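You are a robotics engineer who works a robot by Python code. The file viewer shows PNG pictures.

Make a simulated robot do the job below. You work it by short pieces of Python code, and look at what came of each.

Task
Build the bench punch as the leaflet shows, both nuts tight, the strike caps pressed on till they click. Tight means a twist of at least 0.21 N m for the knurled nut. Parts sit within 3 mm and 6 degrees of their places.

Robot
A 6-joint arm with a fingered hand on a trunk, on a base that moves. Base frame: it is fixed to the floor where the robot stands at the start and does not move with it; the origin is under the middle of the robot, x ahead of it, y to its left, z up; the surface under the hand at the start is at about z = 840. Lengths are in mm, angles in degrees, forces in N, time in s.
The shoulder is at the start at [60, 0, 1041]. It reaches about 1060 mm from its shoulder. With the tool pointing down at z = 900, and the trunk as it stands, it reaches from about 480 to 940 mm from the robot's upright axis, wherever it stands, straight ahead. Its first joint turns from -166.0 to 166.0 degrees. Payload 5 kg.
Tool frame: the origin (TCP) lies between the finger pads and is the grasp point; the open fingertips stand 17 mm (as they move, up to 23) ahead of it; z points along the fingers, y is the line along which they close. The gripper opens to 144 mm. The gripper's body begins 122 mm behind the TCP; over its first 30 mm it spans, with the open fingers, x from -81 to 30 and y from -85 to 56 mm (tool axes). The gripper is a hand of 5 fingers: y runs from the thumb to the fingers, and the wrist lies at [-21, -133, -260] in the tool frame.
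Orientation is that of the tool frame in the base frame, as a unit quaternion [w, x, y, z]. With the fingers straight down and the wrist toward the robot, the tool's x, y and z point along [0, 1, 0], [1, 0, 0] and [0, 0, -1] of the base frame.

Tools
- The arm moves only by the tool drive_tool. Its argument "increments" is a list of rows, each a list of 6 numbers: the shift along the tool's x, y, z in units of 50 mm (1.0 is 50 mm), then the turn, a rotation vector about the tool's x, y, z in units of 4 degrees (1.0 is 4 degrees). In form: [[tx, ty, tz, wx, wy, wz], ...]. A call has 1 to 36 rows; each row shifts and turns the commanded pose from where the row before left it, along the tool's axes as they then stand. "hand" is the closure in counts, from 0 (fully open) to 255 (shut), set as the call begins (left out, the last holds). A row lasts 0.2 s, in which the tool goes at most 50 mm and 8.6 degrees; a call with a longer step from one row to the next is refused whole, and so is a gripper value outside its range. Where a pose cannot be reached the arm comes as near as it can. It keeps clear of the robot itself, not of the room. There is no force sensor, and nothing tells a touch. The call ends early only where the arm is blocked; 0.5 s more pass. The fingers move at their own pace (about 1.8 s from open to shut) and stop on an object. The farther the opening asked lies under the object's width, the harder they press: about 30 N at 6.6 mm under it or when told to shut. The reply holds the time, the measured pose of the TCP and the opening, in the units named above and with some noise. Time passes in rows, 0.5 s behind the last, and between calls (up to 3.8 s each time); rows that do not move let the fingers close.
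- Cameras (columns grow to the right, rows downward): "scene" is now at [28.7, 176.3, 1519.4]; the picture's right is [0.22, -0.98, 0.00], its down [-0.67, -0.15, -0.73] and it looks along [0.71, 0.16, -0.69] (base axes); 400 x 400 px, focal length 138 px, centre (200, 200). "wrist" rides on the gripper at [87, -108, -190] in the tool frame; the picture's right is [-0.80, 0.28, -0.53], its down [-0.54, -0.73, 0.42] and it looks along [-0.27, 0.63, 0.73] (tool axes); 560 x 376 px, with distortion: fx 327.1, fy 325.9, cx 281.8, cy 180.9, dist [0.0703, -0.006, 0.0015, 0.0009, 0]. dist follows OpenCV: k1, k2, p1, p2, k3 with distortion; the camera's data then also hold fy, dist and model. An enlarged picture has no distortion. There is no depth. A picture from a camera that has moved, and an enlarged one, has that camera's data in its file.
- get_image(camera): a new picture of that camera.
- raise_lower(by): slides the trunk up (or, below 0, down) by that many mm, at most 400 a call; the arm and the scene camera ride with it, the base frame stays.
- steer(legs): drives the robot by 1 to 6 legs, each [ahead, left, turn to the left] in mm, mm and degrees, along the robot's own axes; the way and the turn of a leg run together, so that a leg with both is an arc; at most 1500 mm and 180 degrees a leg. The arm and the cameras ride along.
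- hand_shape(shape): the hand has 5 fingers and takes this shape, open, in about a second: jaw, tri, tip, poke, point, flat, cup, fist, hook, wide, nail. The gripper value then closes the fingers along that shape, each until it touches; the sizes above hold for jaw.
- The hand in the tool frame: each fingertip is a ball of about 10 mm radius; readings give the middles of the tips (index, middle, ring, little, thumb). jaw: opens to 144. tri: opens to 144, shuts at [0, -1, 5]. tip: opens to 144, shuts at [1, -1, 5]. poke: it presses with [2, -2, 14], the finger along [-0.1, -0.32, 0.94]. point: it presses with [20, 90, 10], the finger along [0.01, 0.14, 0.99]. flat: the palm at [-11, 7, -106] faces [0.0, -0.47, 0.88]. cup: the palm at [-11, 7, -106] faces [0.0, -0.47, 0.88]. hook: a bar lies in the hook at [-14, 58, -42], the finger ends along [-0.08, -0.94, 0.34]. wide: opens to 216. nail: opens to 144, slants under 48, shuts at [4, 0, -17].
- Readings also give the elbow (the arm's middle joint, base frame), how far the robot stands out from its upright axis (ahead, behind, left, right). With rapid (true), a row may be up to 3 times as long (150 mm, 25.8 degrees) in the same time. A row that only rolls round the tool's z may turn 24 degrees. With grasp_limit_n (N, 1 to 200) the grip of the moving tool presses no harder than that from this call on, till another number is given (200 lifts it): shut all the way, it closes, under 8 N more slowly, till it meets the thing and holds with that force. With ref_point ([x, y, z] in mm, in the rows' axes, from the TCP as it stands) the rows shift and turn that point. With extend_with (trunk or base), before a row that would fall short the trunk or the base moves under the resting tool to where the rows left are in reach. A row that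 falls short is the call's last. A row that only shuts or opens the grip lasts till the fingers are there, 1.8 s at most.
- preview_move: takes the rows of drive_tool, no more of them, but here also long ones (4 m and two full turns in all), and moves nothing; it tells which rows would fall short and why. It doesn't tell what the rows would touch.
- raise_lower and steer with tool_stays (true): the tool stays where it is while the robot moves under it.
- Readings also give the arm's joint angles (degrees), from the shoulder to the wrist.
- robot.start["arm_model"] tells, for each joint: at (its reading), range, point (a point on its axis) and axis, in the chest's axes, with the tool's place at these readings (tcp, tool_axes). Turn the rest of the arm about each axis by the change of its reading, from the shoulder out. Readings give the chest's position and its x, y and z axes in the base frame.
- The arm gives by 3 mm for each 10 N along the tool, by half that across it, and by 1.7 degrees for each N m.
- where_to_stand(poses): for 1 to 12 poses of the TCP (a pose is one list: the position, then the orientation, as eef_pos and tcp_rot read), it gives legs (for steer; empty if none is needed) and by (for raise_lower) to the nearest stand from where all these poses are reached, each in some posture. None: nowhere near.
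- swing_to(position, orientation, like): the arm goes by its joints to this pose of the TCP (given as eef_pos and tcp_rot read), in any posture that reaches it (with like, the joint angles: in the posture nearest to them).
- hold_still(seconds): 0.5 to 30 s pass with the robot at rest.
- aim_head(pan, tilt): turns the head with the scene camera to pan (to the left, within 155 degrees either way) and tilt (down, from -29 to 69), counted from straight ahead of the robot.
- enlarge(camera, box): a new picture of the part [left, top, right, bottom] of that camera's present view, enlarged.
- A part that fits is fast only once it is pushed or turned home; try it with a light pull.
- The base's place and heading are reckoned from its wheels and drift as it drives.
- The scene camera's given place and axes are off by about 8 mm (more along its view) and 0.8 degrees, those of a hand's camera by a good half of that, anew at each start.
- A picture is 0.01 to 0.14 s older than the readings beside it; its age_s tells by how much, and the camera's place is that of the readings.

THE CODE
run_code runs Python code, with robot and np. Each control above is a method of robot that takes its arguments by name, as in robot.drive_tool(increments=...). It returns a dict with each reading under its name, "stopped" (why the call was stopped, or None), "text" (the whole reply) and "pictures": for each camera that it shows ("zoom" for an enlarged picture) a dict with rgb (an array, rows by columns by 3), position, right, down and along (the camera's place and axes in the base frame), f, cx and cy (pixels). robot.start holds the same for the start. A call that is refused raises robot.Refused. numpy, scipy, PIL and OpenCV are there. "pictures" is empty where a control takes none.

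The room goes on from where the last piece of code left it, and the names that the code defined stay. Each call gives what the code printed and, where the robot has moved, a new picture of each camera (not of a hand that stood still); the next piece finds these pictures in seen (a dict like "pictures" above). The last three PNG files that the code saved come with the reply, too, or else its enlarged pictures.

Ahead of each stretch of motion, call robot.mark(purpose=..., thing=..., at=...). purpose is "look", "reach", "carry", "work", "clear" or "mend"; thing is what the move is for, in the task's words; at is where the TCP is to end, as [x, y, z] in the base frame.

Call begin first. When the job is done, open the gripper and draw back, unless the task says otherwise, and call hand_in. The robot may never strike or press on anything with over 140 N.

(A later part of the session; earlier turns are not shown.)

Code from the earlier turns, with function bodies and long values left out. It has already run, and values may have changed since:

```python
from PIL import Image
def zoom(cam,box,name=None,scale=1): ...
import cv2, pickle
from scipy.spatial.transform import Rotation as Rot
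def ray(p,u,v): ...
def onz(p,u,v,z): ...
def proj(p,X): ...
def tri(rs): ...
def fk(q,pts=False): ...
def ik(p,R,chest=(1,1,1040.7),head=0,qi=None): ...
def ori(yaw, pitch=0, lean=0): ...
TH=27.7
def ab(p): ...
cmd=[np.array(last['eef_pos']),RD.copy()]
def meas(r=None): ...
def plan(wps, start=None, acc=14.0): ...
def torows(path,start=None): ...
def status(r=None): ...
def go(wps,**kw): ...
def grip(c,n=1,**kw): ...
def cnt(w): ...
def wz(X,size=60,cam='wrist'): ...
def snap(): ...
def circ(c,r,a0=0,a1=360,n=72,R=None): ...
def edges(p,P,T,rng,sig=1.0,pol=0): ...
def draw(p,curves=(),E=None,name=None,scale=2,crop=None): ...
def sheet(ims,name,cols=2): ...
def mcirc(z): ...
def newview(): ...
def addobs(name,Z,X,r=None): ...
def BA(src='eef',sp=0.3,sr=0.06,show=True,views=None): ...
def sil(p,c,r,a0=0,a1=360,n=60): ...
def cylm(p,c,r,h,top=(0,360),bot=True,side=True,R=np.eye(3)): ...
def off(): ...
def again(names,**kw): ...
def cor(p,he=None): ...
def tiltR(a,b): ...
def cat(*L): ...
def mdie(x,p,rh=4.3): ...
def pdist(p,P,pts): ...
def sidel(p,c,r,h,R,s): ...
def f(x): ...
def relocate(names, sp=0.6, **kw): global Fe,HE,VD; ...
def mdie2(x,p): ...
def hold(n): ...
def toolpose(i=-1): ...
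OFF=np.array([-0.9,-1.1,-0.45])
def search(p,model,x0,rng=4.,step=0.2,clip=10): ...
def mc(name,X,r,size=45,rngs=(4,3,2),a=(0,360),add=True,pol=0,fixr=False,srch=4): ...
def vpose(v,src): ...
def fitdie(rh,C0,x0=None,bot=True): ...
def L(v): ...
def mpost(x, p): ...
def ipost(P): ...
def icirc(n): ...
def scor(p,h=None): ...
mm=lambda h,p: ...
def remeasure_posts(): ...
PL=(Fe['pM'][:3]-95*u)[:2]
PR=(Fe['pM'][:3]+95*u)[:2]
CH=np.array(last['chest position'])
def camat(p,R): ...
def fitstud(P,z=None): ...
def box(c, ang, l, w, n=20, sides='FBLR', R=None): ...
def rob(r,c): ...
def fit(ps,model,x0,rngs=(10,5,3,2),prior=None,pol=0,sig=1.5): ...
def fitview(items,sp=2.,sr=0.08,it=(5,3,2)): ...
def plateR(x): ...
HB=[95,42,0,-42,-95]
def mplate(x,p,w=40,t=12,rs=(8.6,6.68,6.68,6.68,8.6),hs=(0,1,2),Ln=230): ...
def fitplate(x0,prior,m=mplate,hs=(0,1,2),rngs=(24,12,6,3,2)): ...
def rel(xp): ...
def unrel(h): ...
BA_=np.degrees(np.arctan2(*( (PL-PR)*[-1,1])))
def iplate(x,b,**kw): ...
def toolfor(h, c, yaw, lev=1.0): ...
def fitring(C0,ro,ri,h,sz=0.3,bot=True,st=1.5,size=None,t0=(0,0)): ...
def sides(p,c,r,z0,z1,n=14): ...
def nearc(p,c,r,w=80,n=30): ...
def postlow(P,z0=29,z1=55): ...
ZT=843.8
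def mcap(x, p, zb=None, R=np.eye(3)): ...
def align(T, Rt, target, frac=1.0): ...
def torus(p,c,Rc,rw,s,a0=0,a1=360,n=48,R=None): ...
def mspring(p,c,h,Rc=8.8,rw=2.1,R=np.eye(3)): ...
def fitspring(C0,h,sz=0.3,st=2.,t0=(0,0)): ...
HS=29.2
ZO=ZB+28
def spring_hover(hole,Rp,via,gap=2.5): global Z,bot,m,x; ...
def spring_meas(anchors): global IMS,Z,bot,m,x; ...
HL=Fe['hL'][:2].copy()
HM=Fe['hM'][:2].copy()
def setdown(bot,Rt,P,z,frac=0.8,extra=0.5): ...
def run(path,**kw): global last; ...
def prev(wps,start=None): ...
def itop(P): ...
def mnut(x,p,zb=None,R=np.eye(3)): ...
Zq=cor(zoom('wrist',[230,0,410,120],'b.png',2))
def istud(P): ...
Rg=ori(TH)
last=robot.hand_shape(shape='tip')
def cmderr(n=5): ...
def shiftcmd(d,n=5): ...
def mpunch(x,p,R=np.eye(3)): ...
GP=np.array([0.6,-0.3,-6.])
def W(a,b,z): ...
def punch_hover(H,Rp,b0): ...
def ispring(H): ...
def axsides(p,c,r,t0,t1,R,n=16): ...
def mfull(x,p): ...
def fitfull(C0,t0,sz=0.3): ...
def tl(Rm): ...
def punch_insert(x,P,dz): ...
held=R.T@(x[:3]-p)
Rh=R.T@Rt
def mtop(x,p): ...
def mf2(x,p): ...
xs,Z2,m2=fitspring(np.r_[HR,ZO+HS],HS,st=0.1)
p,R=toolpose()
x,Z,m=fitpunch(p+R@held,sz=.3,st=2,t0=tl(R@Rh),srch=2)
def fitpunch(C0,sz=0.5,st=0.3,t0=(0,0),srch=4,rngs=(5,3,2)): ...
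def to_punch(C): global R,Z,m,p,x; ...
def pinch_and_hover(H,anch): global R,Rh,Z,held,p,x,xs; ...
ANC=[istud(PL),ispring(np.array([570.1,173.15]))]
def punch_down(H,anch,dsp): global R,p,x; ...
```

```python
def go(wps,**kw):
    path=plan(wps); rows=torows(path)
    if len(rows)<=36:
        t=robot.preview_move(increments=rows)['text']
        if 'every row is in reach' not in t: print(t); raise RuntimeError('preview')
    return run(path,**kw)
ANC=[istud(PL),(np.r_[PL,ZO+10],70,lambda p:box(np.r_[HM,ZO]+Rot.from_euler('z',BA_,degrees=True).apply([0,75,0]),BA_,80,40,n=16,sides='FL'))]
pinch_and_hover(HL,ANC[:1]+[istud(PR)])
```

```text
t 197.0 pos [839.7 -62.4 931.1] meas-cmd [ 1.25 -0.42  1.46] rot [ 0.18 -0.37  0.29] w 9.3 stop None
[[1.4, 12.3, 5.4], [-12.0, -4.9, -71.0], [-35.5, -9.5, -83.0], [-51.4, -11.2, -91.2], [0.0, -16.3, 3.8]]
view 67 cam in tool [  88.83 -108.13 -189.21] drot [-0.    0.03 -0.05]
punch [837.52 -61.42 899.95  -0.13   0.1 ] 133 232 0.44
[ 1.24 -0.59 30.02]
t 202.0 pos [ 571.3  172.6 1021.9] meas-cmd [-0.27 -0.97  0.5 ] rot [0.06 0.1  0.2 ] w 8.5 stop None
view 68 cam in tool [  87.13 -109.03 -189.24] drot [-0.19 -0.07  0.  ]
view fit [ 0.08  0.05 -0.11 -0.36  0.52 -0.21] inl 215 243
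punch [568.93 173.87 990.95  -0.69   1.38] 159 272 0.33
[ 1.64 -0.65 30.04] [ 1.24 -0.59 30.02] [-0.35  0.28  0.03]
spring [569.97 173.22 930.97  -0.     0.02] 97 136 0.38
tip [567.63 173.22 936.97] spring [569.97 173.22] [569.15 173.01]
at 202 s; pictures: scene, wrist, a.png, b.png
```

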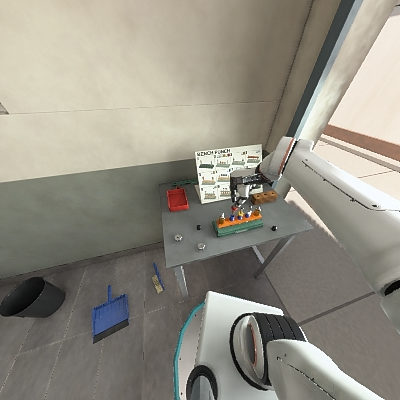

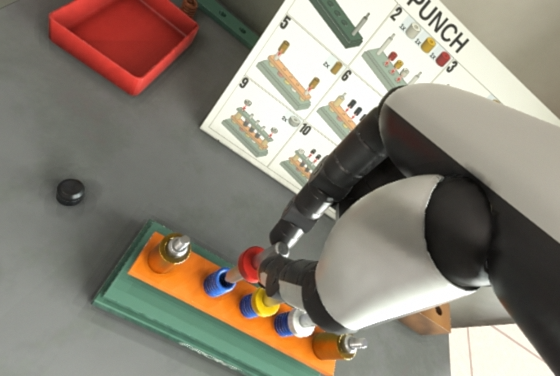

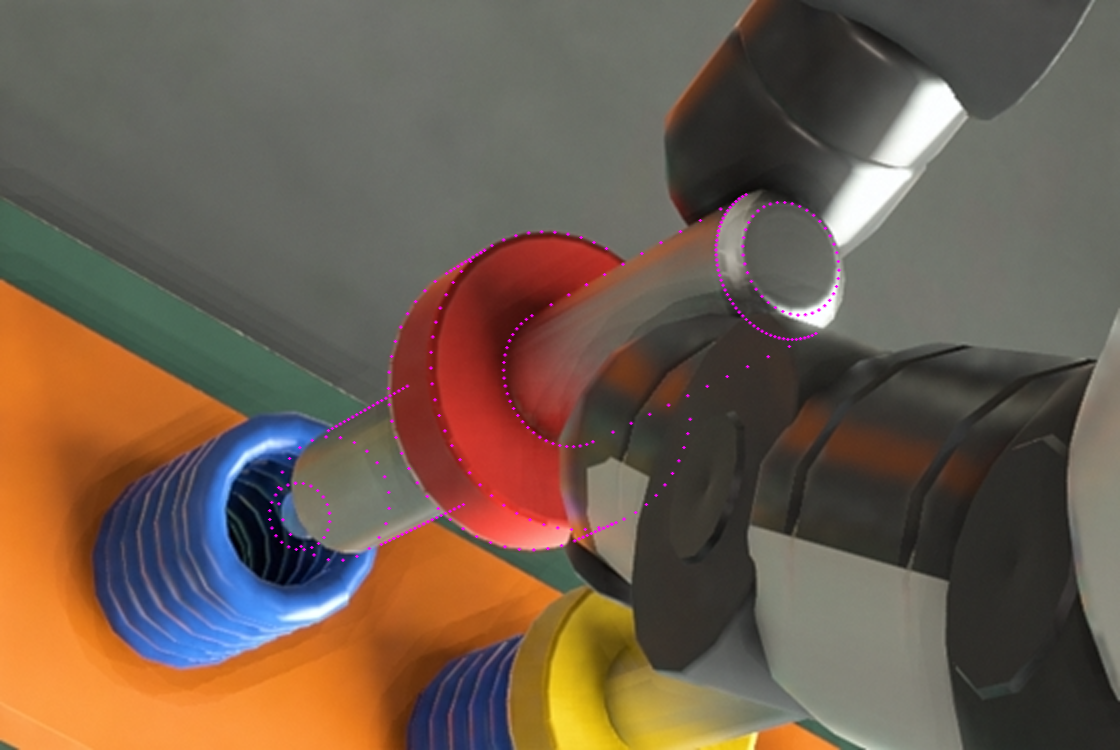

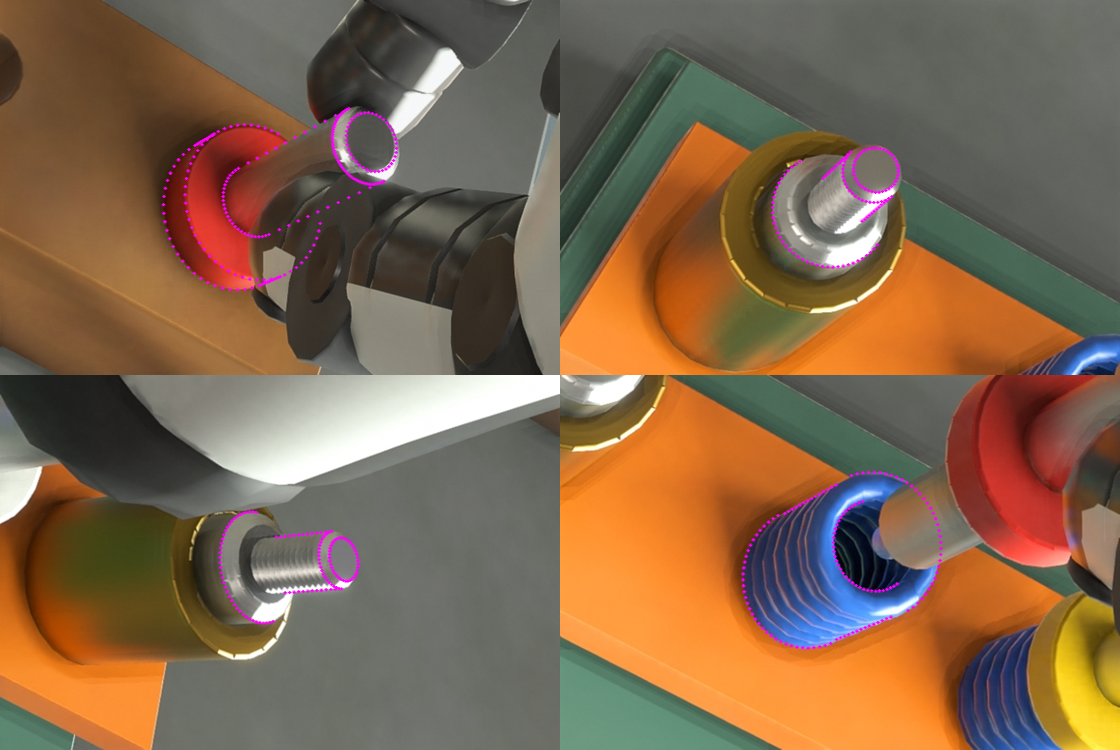

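```python
punch_down(HL,[istud(PL),istud(PR)],np.array([-0.8,-0.2]))
```

```text
[ 0.07 -1.07  0.01]
t 204.0 pos [572.7 170.6 993.1] meas-cmd [ 1.06 -1.9  -0.31] rot [ 0.18 -0.49  0.14] w 8.6 stop None
view 69 cam in tool [  88.06 -107.07 -189.12] drot [-0.08  0.23  0.17]
view fit [ 0.03  0.   -0.16 -0.26  0.01  1.  ] inl 219 243
[570.77 173.   963.65   0.35  -0.28] 139 0.513533699776184
spring [570.05 173.13 931.     0.01   0.03] 90 136 0.58
[570.99 173.28 917.65] [-1.68 -0.17  0.  ] [ 1.98 -0.69 30.04]
t 205.6 pos [570.7 170.6 967.4] meas-cmd [ 0.58 -1.75 -0.8 ] rot [ 0.09 -0.43  0.13] w 8.6 stop None
view 70 cam in tool [  87.07 -108.17 -191.56] drot [0.01 0.21 0.05]
view fit [-0.02 -0.03 -0.06  0.09 -0.32  1.01] inl 229 247
punch [569.35 172.18 939.     0.12  -0.29] 128 232 0.44
[ 1.93 -0.7  30.06] [ 1.64 -0.65 30.04] [ 0.79 -0.85  1.32] [569.15 173.01] 37.26745405196675
at 206 s; pictures: scene, wrist, a.png
```

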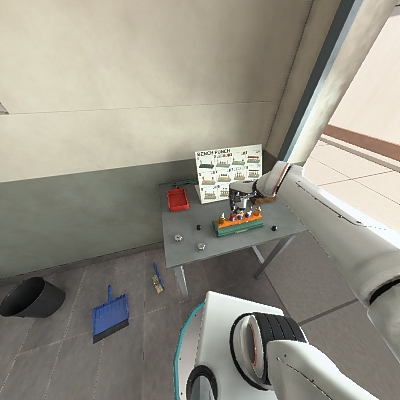

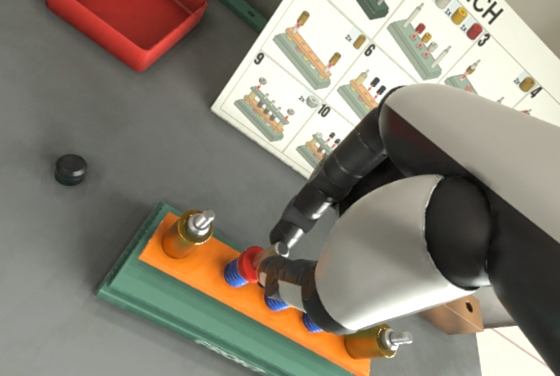

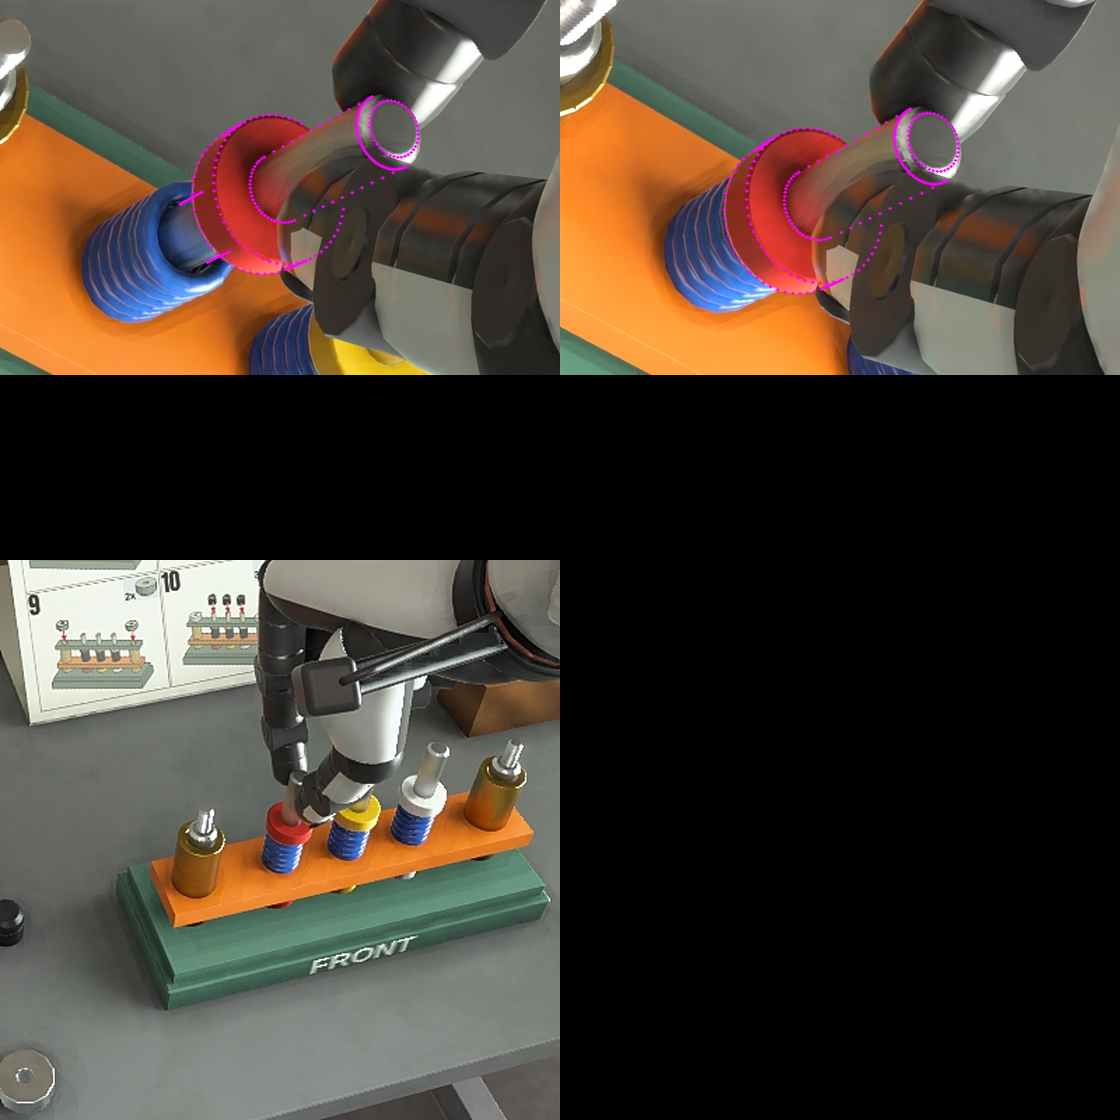

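```python
from matplotlib.path import Path as MP
```

```text
Traceback (most recent call last):
  File "code95", line 2, in <module>
    from matplotlib.path import Path as MP
ModuleNotFoundError: No module named 'matplotlib'
at 206 s; pictures: none, as the robot has not moved
```

```python
hand_poly=np.array([(290,215),(300,175),(322,135),(378,92),(400,78),(450,82),(560,122),(560,376),(530,376),(485,298),(365,376),(245,376),(245,300),(262,270),(318,262),(318,235)],np.float32)
def visible(cam,X):
    uv=proj(cam,X)[0]
    if not(5<uv[0]<555 and 5<uv[1]<371): return False
    if cv2.pointPolygonTest(hand_poly,(float(uv[0]),float(uv[1])),True)>-4: return False
    o=ab(cam['position']);e=ab(X); n=np.array([261,0,-146.]); q=np.array([790,0,843.]); den=n@(e-o); t=n@(q-o)/den
    if 0<t<1:
        h=o+t*(e-o)
        if -436<h[1]<-15 and 843<h[2]<1106: return False
    return True
TS=[W(a,b,855) for a in(1000,1050) for b in(-150,-220,-290,-360,-430,-500)]
res=[]
for a in(650,720,790,860):
  for b in(40,100,160,220):
    for z in(930,1000):
      for y in(10,0,-10,-20,-30):
        for ln in(0,15):
            p_=W(a,b,z); R_=ori(y,0,ln); n=sum(visible(camat(p_,R_),X) for X in TS); res.append((n,a,b,z,y,ln))
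res.sort(key=lambda r:(-r[0],-r[4]))
for y in(10,0,-10,-20,-30): print([r for r in res if r[4]==y][:6])
for ln in(0,15):
    for (a,b,z) in((1027,18,835),(1027,18,885),(1027,18,900),(960,125,895)):
        q,e=ik(W(a,b,z),ori(TH,0,ln),chest=CH); P=fk(q,True)[2]+CH; print(ln,a,b,z,q.round(0),round(e,1),'wrist',ab(P[4]).round(0),'elbow',ab(P[2]).round(0))
```

```text
[(2, 650, 100, 1000, 10, 15), (2, 720, 40, 1000, 10, 15), (1, 650, 40, 930, 10, 15), (1, 650, 40, 1000, 10, 15), (1, 650, 100, 930, 10, 0), (1, 650, 100, 930, 10, 15)]
[(3, 650, 100, 930, 0, 15), (3, 650, 160, 930, 0, 0), (3, 650, 160, 930, 0, 15), (3, 650, 160, 1000, 0, 15), (3, 650, 220, 1000, 0, 15), (3, 720, 40, 930, 0, 15)]
[(7, 650, 220, 930, -10, 15), (6, 720, 160, 1000, -10, 15), (5, 650, 160, 930, -10, 15), (5, 650, 220, 930, -10, 0), (5, 650, 220, 1000, -10, 15), (5, 720, 100, 930, -10, 15)]
[(11, 720, 220, 930, -20, 15), (10, 790, 40, 930, -20, 15), (10, 790, 100, 930, -20, 15), (9, 720, 160, 930, -20, 15), (9, 720, 220, 1000, -20, 15), (9, 790, 100, 1000, -20, 15)]
[(12, 790, 100, 930, -30, 15), (12, 790, 160, 930, -30, 15), (12, 790, 160, 1000, -30, 15), (12, 790, 220, 930, -30, 0), (12, 790, 220, 930, -30, 15), (12, 790, 220, 1000, -30, 15)]
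0 1027 18 835 [-30.  56.  43. -15.  52. -11.] 0.0 wrist [ 894.   -3. 1095.] elbow [ 482.  -17. 1117.]
0 1027 18 885 [-30.  56.  35. -18.  60. -14.] 0.0 wrist [ 894.   -3. 1145.] elbow [ 483.  -17. 1116.]
0 1027 18 900 [-30.  57.  32. -19.  63. -15.] 0.0 wrist [ 894.   -3. 1160.] elbow [ 484.  -17. 1113.]
0 960 125 895 [-39.  41.  60. -23.  50.   3.] 0.0 wrist [ 827.  104. 1155.] elbow [ 424.   24. 1193.]
15 1027 18 835 [-35.  58.  40. -37.  56.  -3.] 0.0 wrist [ 894.   65. 1092.] elbow [ 485.   13. 1107.]
15 1027 18 885 [-35.  58.  32. -38.  64.  -9.] 0.0 wrist [ 894.   65. 1142.] elbow [ 487.   13. 1104.]
15 1027 18 900 [-35.  59.  28. -38.  68. -11.] 0.0 wrist [ 894.   65. 1157.] elbow [ 489.   14. 1099.]
15 960 125 895 [-44.  45.  54. -45.  60.   8.] 0.0 wrist [ 827.  172. 1152.] elbow [ 433.   53. 1175.]
at 206 s; pictures: none, as the robot has not moved
```

```python
Xb=onz(Zq,910/2,279/2,ZT); Xt=tri([ray(Zq,932/2,258/2),(Xb,np.array([0,0,1.]))]); print(ab(Xb),Xt)
for t in(10,12): print(t,[ab(onz(Zq,u/2,v/2,ZT+t)).round(1) for u,v in((922,190),(932,258),(882,192),(753,100),(645,22))])
print('foot',ab(onz(Zq,727/2,202/2,ZT+4)),ab(onz(Zq,757/2,686/2,ZT+4)),'strut',ab(onz(Zq,937/2,362/2,ZT+4)),ab(onz(Zq,949/2,354/2,ZT+4)))
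Gx=np.r_[W(1028,18,ZT+12),TH,0,0]
mg=lambda x,p:cat(*[circ(x[:3]+HB[k]*plateR([0,0,0,x[3],0,0])[:,1],(8.6,6.68,6.68,6.68,8.6)[k],n=40) for k in range(5)],box(x[:3],x[3],230,x[4],n=40,sides='FBR'),box(np.r_[x[:2],ZT],x[3],230,x[4],n=40,sides='F'))
x0=np.r_[Gx[:3],TH,32]; x0=search(Zq,mg,x0,8,0.5); xg,i=fit(Zq,mg,x0,rngs=(8,4,2),prior=[9,9,3,2,4]); print(ab(xg[:3]),xg[2]-ZT,xg[3:],i['inl'])
im=draw(Zq,[mg(xg,Zq)],scale=3); Image.fromarray(im[:520,700:1680]).save('a.png')
```

```text
[1008.81  -98.38  843.8 ] (array([938.93, 381.79, 852.88]), [np.float64(0.043601104901962354), np.float64(0.04360110490201448)])
10 [array([1042. ,  -97.8,  853.8]), array([1006.6,  -97.2,  853.8]), array([1023.9,  -78. ,  853.8]), array([1023.5,  -24.9,  853.8]), array([1023.7,   16.6,  853.8])]
12 [array([1037.1,  -95. ,  855.8]), array([1002. ,  -94.4,  855.8]), array([1019.1,  -75.4,  855.8]), array([1018.7,  -22.7,  855.8]), array([1019. ,   18.5,  855.8])]
foot [973.88 -16.82 847.8 ] [783.1  -13.59 847.8 ] strut [965.36 -99.66 847.8 ] [ 973.88 -106.02  847.8 ]
[1024.02   16.42  853.18] 9.384015354840358 [27.86 35.45] 337
at 206 s; pictures: a.png
```

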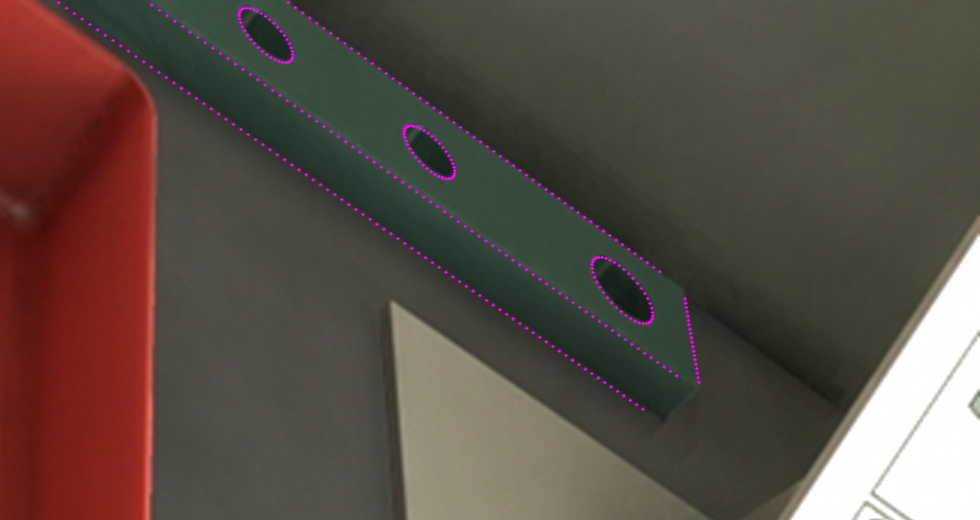

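```python
robot.mark(purpose='clear',thing='red punch',at=L([*cmd[0][:2],1008]))
grip(cnt(28),2)
go([(np.r_[cmd[0][:2],995],ori(TH),30,8),(np.r_[cmd[0][:2]+[10,20],1010],ori(TH),30)])
last=robot.hand_shape(shape='nail')
robot.mark(purpose='look',thing='third strike cap behind the leaflet',at=L(W(790,150,950)))
go([(W(680,40,995),ori(5,0,7),48,80),(W(790,150,950),ori(-25,0,13),48)],hand=cnt(45))
newview(); A=cor(zoom('wrist',[0,0,560,376],'a.png',2)); print(last['fingertips'])
Zb=cor(zoom('wrist',[200,20,440,180])); im=Zb['rgb'].astype(float); Image.fromarray(np.clip(255*(im/255)**0.6,0,255).astype(np.uint8)).resize((1120,750),Image.LANCZOS).save('b.png')
```

```text
t 207.3 pos [571.  171.1 967.4] meas-cmd [ 0.88 -1.25 -0.8 ] rot [ 0.09 -0.43  0.13] w 28.2 stop None
t 208.5 pos [ 581.3  191.4 1009.4] meas-cmd [ 1.18 -0.95 -0.6 ] rot [-0.26  0.02  0.04] w 28.2 stop None
t 213.0 pos [630.1 499.1 951.1] meas-cmd [ 0.37 -0.93  1.1 ] rot [-0.02 -0.19  0.19] w 43.6 stop None
view 71 cam in tool [  87.61 -109.82 -188.96] drot [-0.08  0.09  0.05]
[[2.8, 32.9, -15.4], [-12.3, -6.3, -67.3], [-35.2, -9.7, -77.7], [-50.8, -11.7, -87.7], [1.7, -34.5, -17.9]]
at 213 s; pictures: scene, wrist, a.png, b.png
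```

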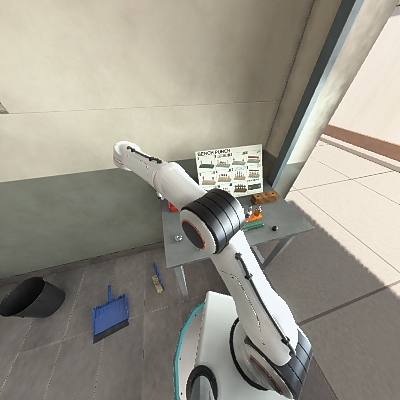

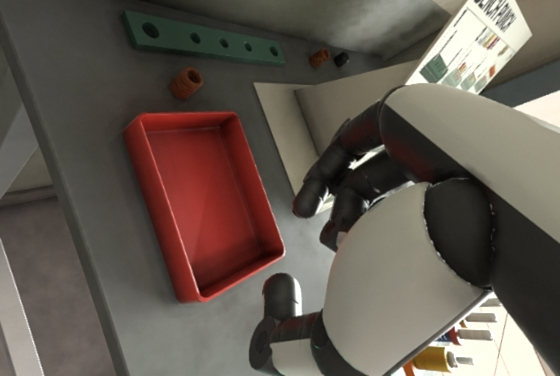

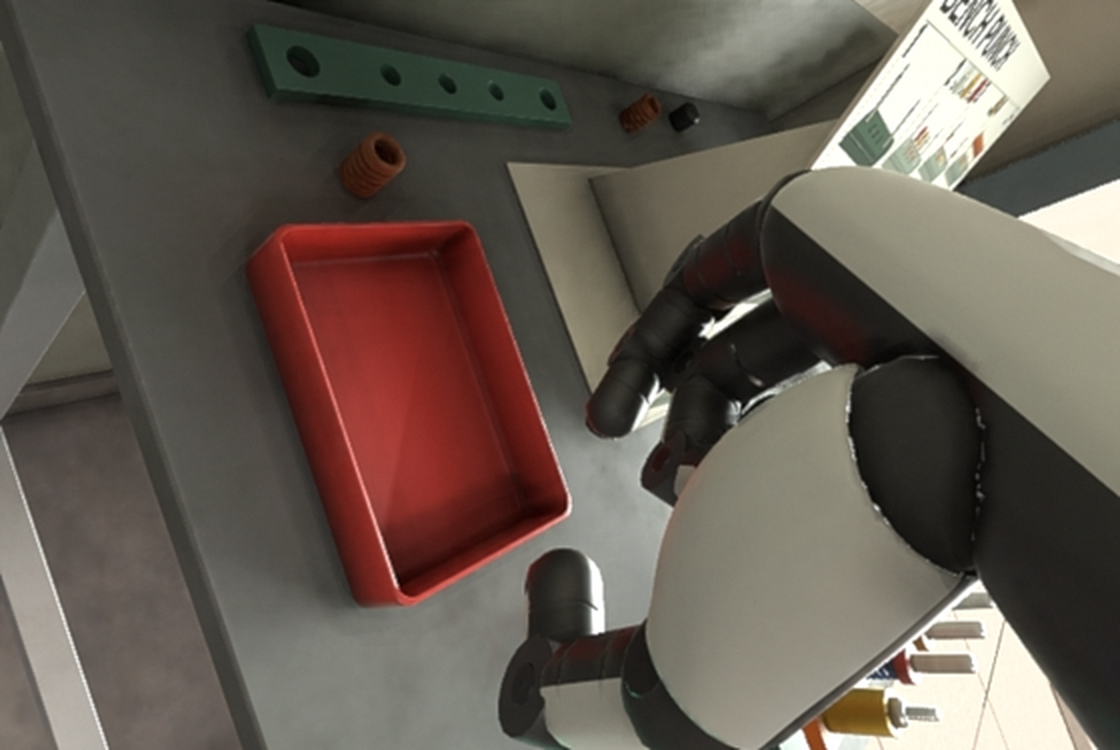

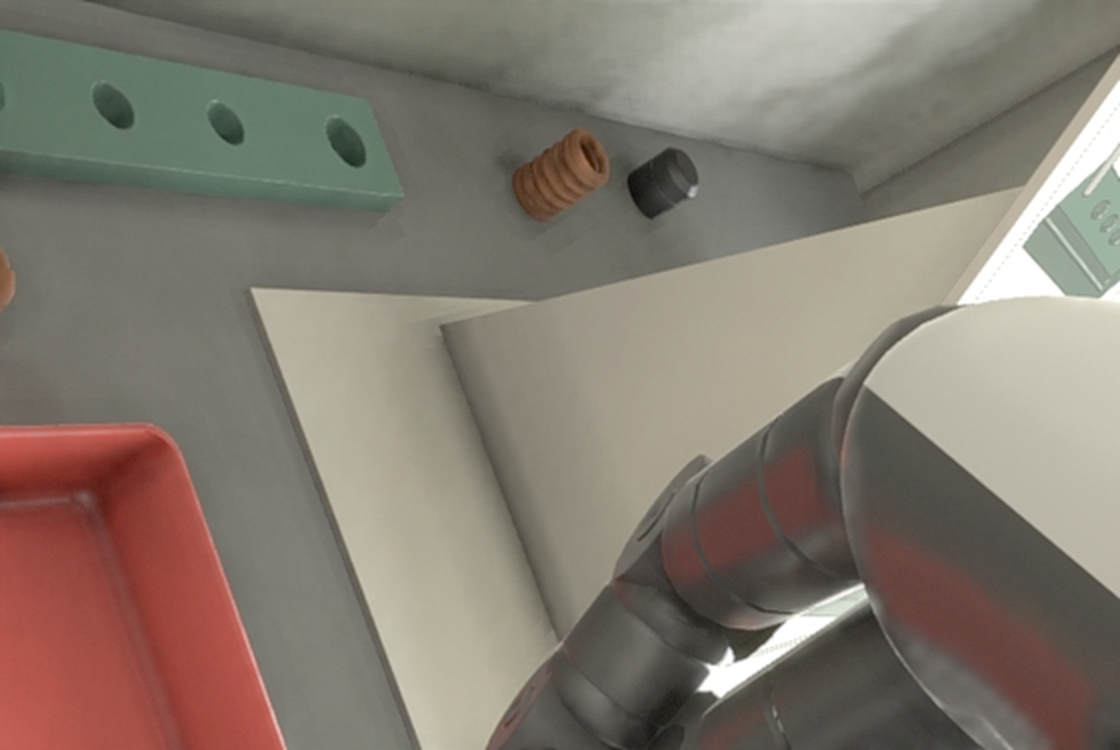

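```python
X=onz(Zb,683/2,173/2,ZT+23); Z=wz(X-[0,0,10],60); m=lambda x,p:mcap([x[0],x[1],10.85,18.7,23,8.7],p); x0=search(Z,m,X[:2],6,.3); xc3,i=fit(Z,m,x0,rngs=(4,2)); print('cap3',xc3,ab(np.r_[xc3,0]),i['inl']); ims=[draw(Z,[m(xc3,Z)],scale=1)]
for nm,uv,z in(('osp2',(588,158),ZT+29),('footBL',(250,289),ZT+4),('strutBL',(441,325),ZT+4),('strutF',(556,636),ZT+4),('tabBR',(852,173),ZT),('tabB',(400,72),ZT)): print(nm,ab(onz(Zb,uv[0]/2,uv[1]/2,z)))
for nm,uv,z in(('osp1',(384,151),ZT+29),('trayBR',(470,223),ZT+35),('trayBL',(280,226),ZT+35)): print(nm,ab(onz(A,uv[0]/2,uv[1]/2,z)))
def onb(p,u,v,b):
    o,d=ray(p,u,v);o=ab(o);d=ab(d); return o+d*(b-o[1])/d[1]
sb=ab(onz(Zb,441/2,325/2,ZT+4))[1]
print('strut top',onb(Zb,1024/2,186/2,sb),'board edge',onb(A,812/2,168/2,-15),onb(A,935/2,2/2,-15))
print('TR',onb(A,1050/2,77/2,-434))
x0=search(wz(xg[:3],120),mg,xg,4,.3); Zs_=[wz(xg[:3]+plateR([0,0,0,xg[3],0,0])[:,1]*b,70) for b in(85,0,-80)]
mg=lambda x,p:cat(*[circ(x[:3]+HB[k]*plateR([0,0,0,x[3],0,0])[:,1],(8.6,6.68,6.68,6.68,8.6)[k],n=40) for k in range(5)],box(x[:3],x[3],230,x[4],n=40,sides='FBL'),box(np.r_[x[:2],ZT],x[3],230,x[4],n=40,sides='FL'))
xg2,i=fit(Zs_,mg,x0,rngs=(12,8,4,2),prior=[9,9,3,2,4]); print(ab(xg2[:3]),xg2[2]-ZT,xg2[3:],i['inl'])
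sheet(ims+[draw(Z,[mg(xg2,Z)],scale=1) for Z in Zs_],'a.png')
A71=A
Zs=scor(zoom('scene',[165,120,285,240],'b.png',2.5))
```

```text
cap3 [1040.16  230.69] [1028.19 -279.26    0.  ] 75
osp2 [1018.53 -184.87  872.8 ]
footBL [976.62 -13.98 847.8 ]
strutBL [966.84 -97.61 847.8 ]
strutF [861.33 -96.16 847.8 ]
tabBR [1061.63 -530.85  843.8 ]
tabB [1062.21 -135.54  843.8 ]
osp1 [966.21 101.54 872.8 ]
trayBR [924.4   68.88 878.8 ]
trayBL [927.57 171.44 878.8 ]
strut top [ 916.78  -97.61 1019.28] board edge [ 884.2   -15.   1019.69] [ 922.3   -15.   1087.24]
TR [ 933.74 -434.   1108.34]
[1021.61   22.38  856.44] 12.640175272701526 [27.74 33.27] 693
at 213 s; pictures: a.png, b.png
```

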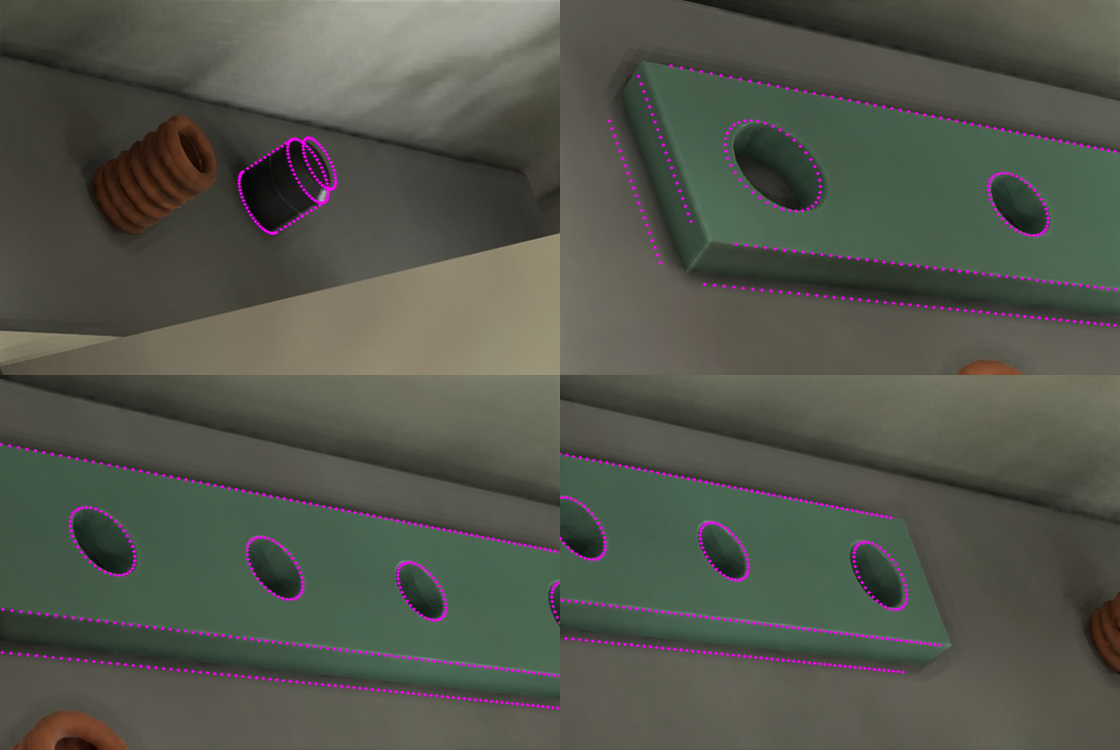

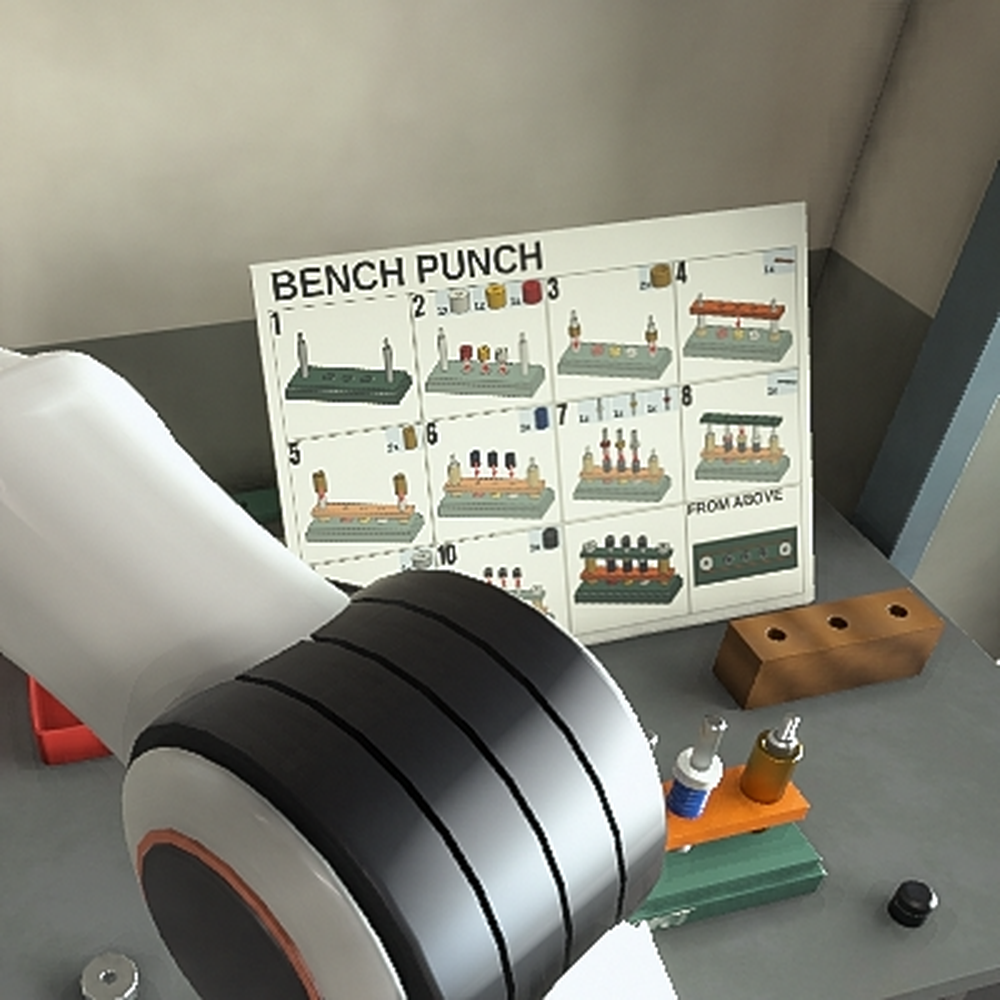

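```python
CAP3=xc3.copy()
Zc=cor(zoom('wrist',[380,0,480,67],'a.png',2))
X,e=tri([ray(Zs,832/2.5,249/2.5),ray(A71,897/2,37/2)]); print(ab(X),e)
for uv in((0,348),(250,321),(832,249)):
    o,d=ray(Zs,uv[0]/2.5,uv[1]/2.5); o=ab(o);d=ab(d); print([(o+d*(a-o[0])/d[0]).round(0) for a in(1090,1120)])
for uv in((856,0),(897,37)):
    o,d=ray(A71,uv[0]/2,uv[1]/2); o=ab(o);d=ab(d); print([(o+d*(a-o[0])/d[0]).round(0) for a in(1090,1120)])
Zf=scor(zoom('scene',[0,200,200,400],'b.png',2.5))
```

```text
[1079.9  -599.85  995.43] [np.float64(2.6394268550952873), np.float64(2.639426855095423)]
[array([1090.,  155.,  997.]), array([1120.,  156.,  982.])]
[array([1090.,  -51.,  994.]), array([1120.,  -57.,  979.])]
[array([1090., -607.,  993.]), array([1120., -633.,  978.])]
[array([1090., -445.,  993.]), array([1120., -532.,  979.])]
[array([1090., -641.,  988.]), array([1120., -750.,  973.])]
at 213 s; pictures: a.png, b.png
```

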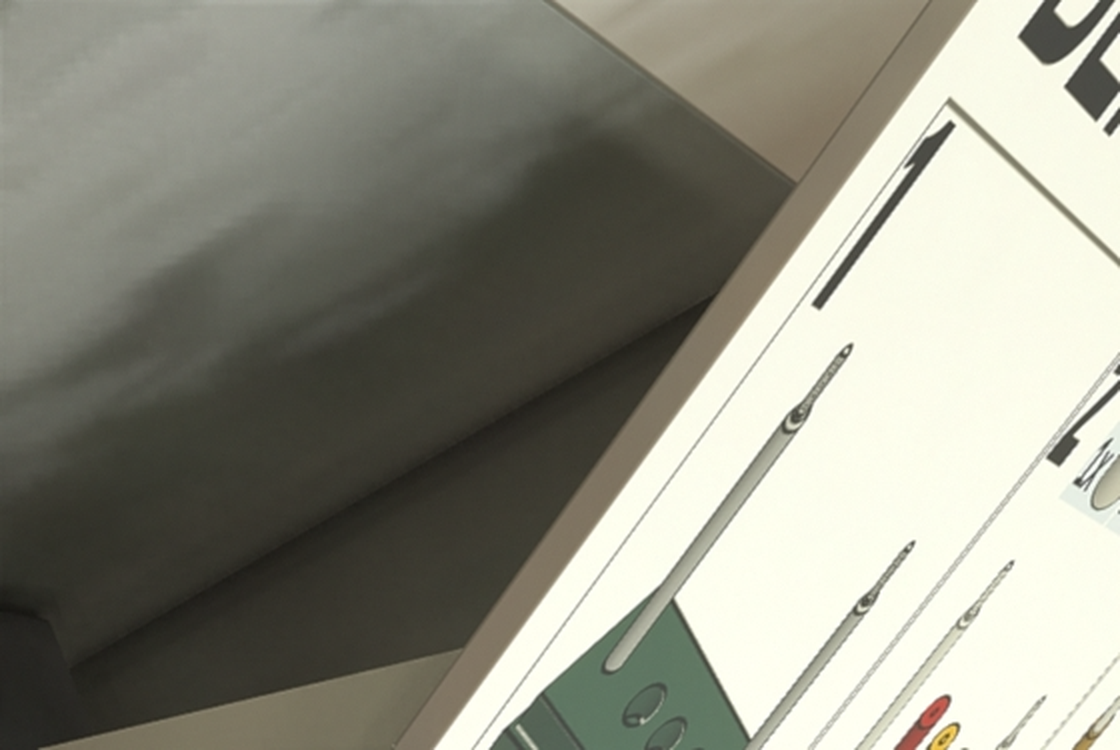

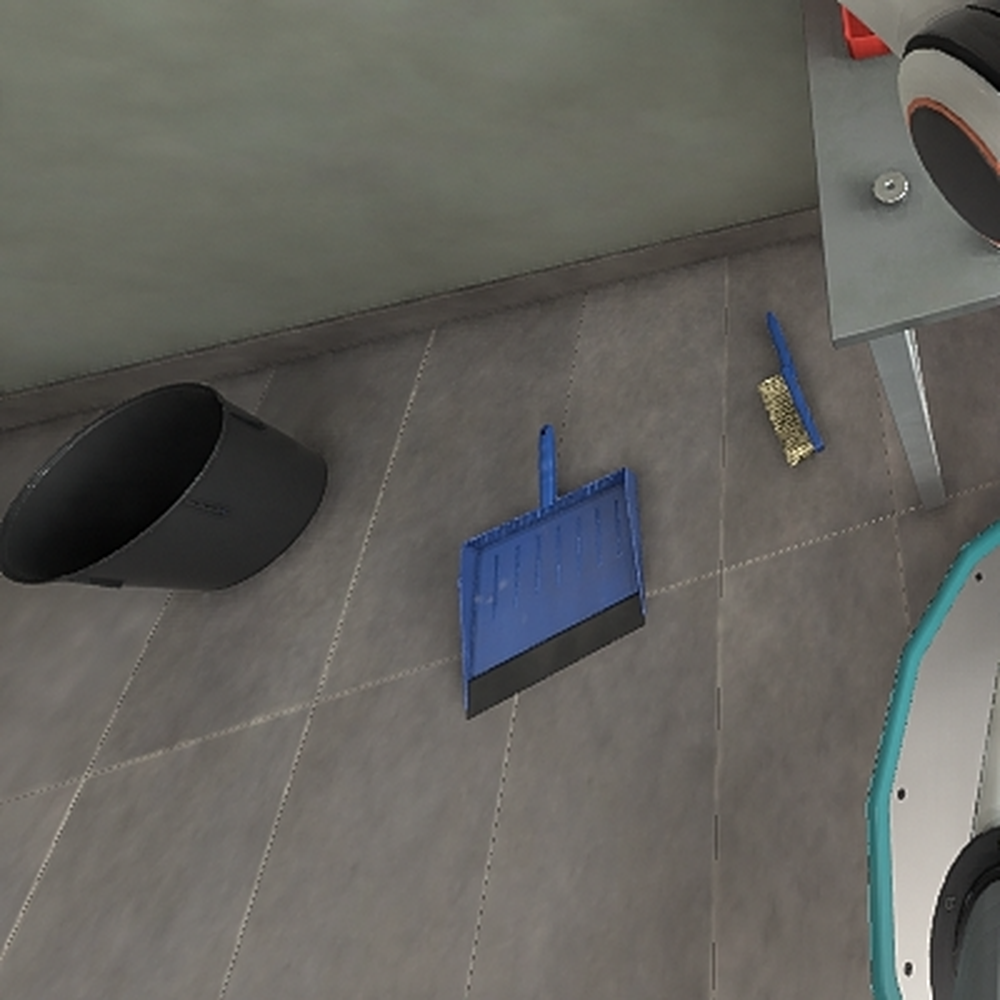

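```python
import inspect
s=robot.get_image(camera='scene')['pictures']['scene']; w=robot.get_image(camera='wrist')['pictures']['wrist']
Image.fromarray(s['rgb']).resize((1000,1000),Image.LANCZOS).save('s.png'); Image.fromarray(w['rgb']).resize((1120,752),Image.LANCZOS).save('w.png')
print(last['text']); print(robot.start['arm_model'])
```

```text
time_s: 213.0
eef_pos: [630.1, 499.1, 951.1]
tcp_rot: [0.062, 0.837, 0.535, -0.094]
width: 43.6
shape: nail
fingertips: [[2.8, 32.9, -15.4], [-12.3, -6.3, -67.3], [-35.2, -9.7, -77.7], [-50.8, -11.7, -87.7], [1.7, -34.5, -17.9]]
joint angles: [-55.9, 34.5, 0.0, 62.3, -73.4, 108.2, 44.3]
elbow: [294.2, 247.8, 1222.0]
joints allow a turn about the tool's z of: [30.0, -150.0]
trunk travel left (down, up): [-360.0, 230.0]
robot x, y, heading: [100.9, 53.4, -0.2]
stands out: [620.0, 319.0, 637.0, 319.0]
chest position: [102.4, 55.2, 951.1]
chest axes: [[1.0, -0.0003, -0.0008], [0.0003, 1.0, -0.0019], [0.0008, 0.0019, 1.0]]
head pan, tilt: [12.5, 43.2]
{'at': [-12.02, -17.29, 0.0, 114.16, -24.43, 55.02, 1.78], 'range': [[-164.0, 164.0], [-84.0, 118.0], [0.0, 0.0], [2.0, 147.0], [-164.0, 164.0], [-164.0, 164.0], [-172.0, 172.0]], 'point': [[59.7, -0.5, -171.4], [59.6, -0.6, 0.3], [28.7, -7.2, 101.6], [-6.8, -14.9, 349.6], [125.3, 13.2, 372.8], [396.2, 70.9, 339.6], [438.3, 71.0, 283.7]], 'axis': [[0.0004, 0.0006, -1.0], [-0.2083, 0.9781, 0.0005], [0.0, 0.0, 0.0], [-0.2083, 0.9781, 0.0005], [0.9711, 0.2069, -0.1192], [0.2797, 0.8658, -0.4149], [0.6021, 0.0006, -0.7984]], 'slides': [False, False, False, False, False, False, False], 'tcp': [529.6, 92.4, 79.4], 'tool_axes': [[0.0, 1.0, 0.0007], [1.0, 0.0, 0.0004], [0.0004, 0.0007, -1.0]]}
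at 213 s; pictures: s.png, w.png
```

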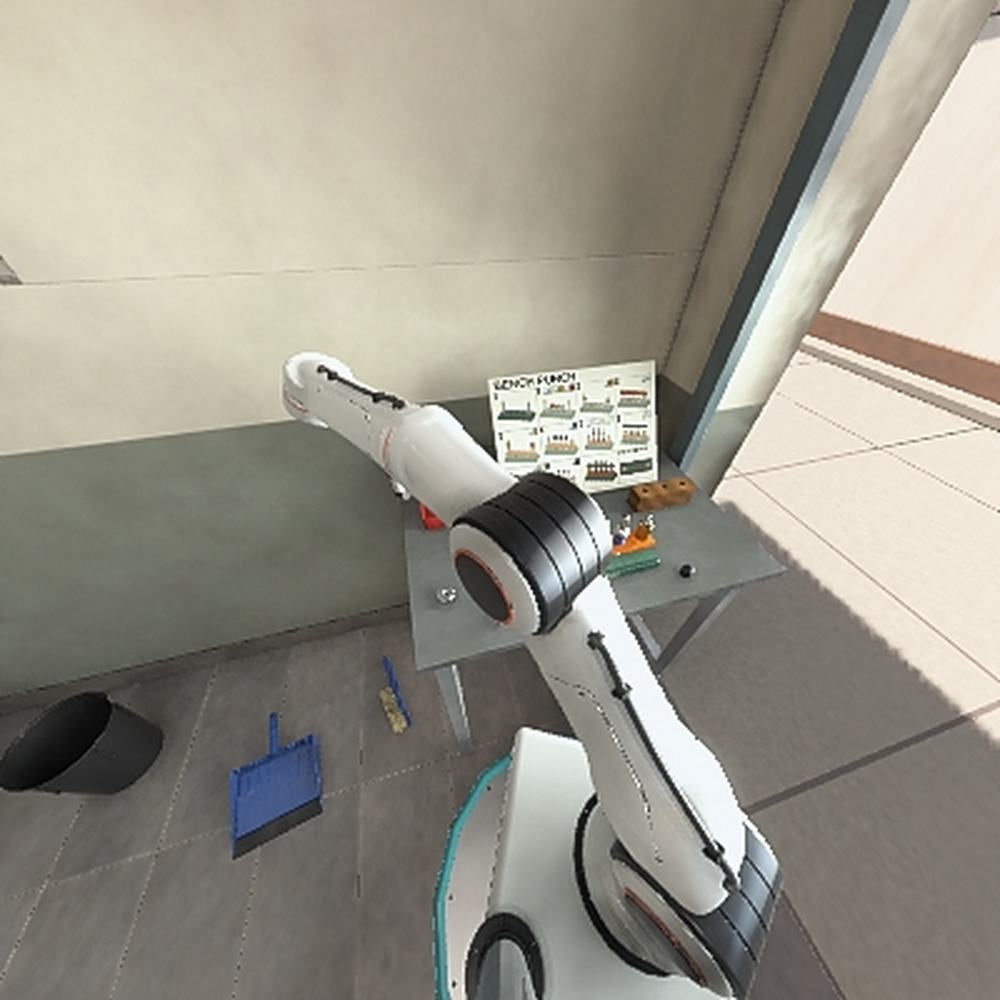

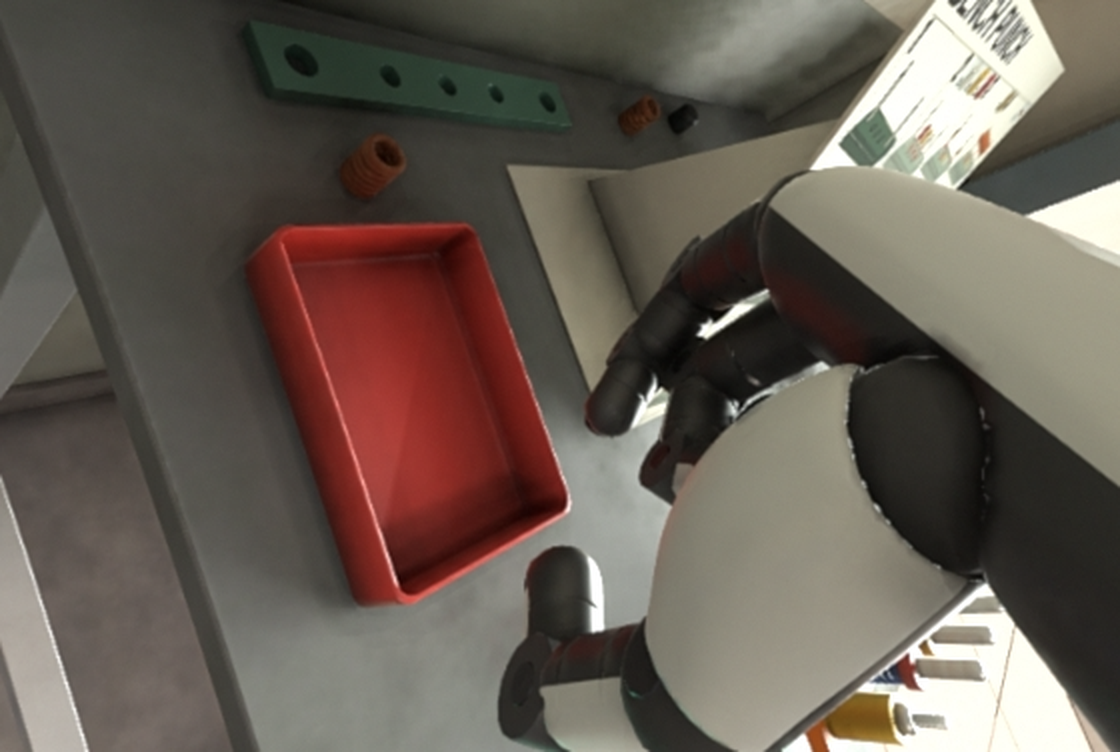

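```python
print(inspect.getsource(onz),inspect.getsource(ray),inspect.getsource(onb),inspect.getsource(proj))
Z1=cor(zoom('wrist',[0,160,112,235],'z1.png',2))
Z2=cor(zoom('wrist',[100,0,460,110],'z2.png',2))
print(Z1['rgb'].shape,Z2['rgb'].shape)
```

```text
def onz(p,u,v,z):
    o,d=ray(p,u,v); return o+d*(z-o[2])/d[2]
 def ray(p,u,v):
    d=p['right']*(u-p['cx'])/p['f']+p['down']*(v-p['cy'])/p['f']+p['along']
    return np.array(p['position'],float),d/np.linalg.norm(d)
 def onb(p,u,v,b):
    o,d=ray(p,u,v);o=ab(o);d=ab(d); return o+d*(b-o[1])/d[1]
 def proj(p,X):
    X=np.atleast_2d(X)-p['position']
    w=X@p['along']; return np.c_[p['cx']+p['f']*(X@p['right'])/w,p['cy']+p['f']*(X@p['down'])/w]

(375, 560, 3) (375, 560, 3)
at 213 s; pictures: z1.png, z2.png
```

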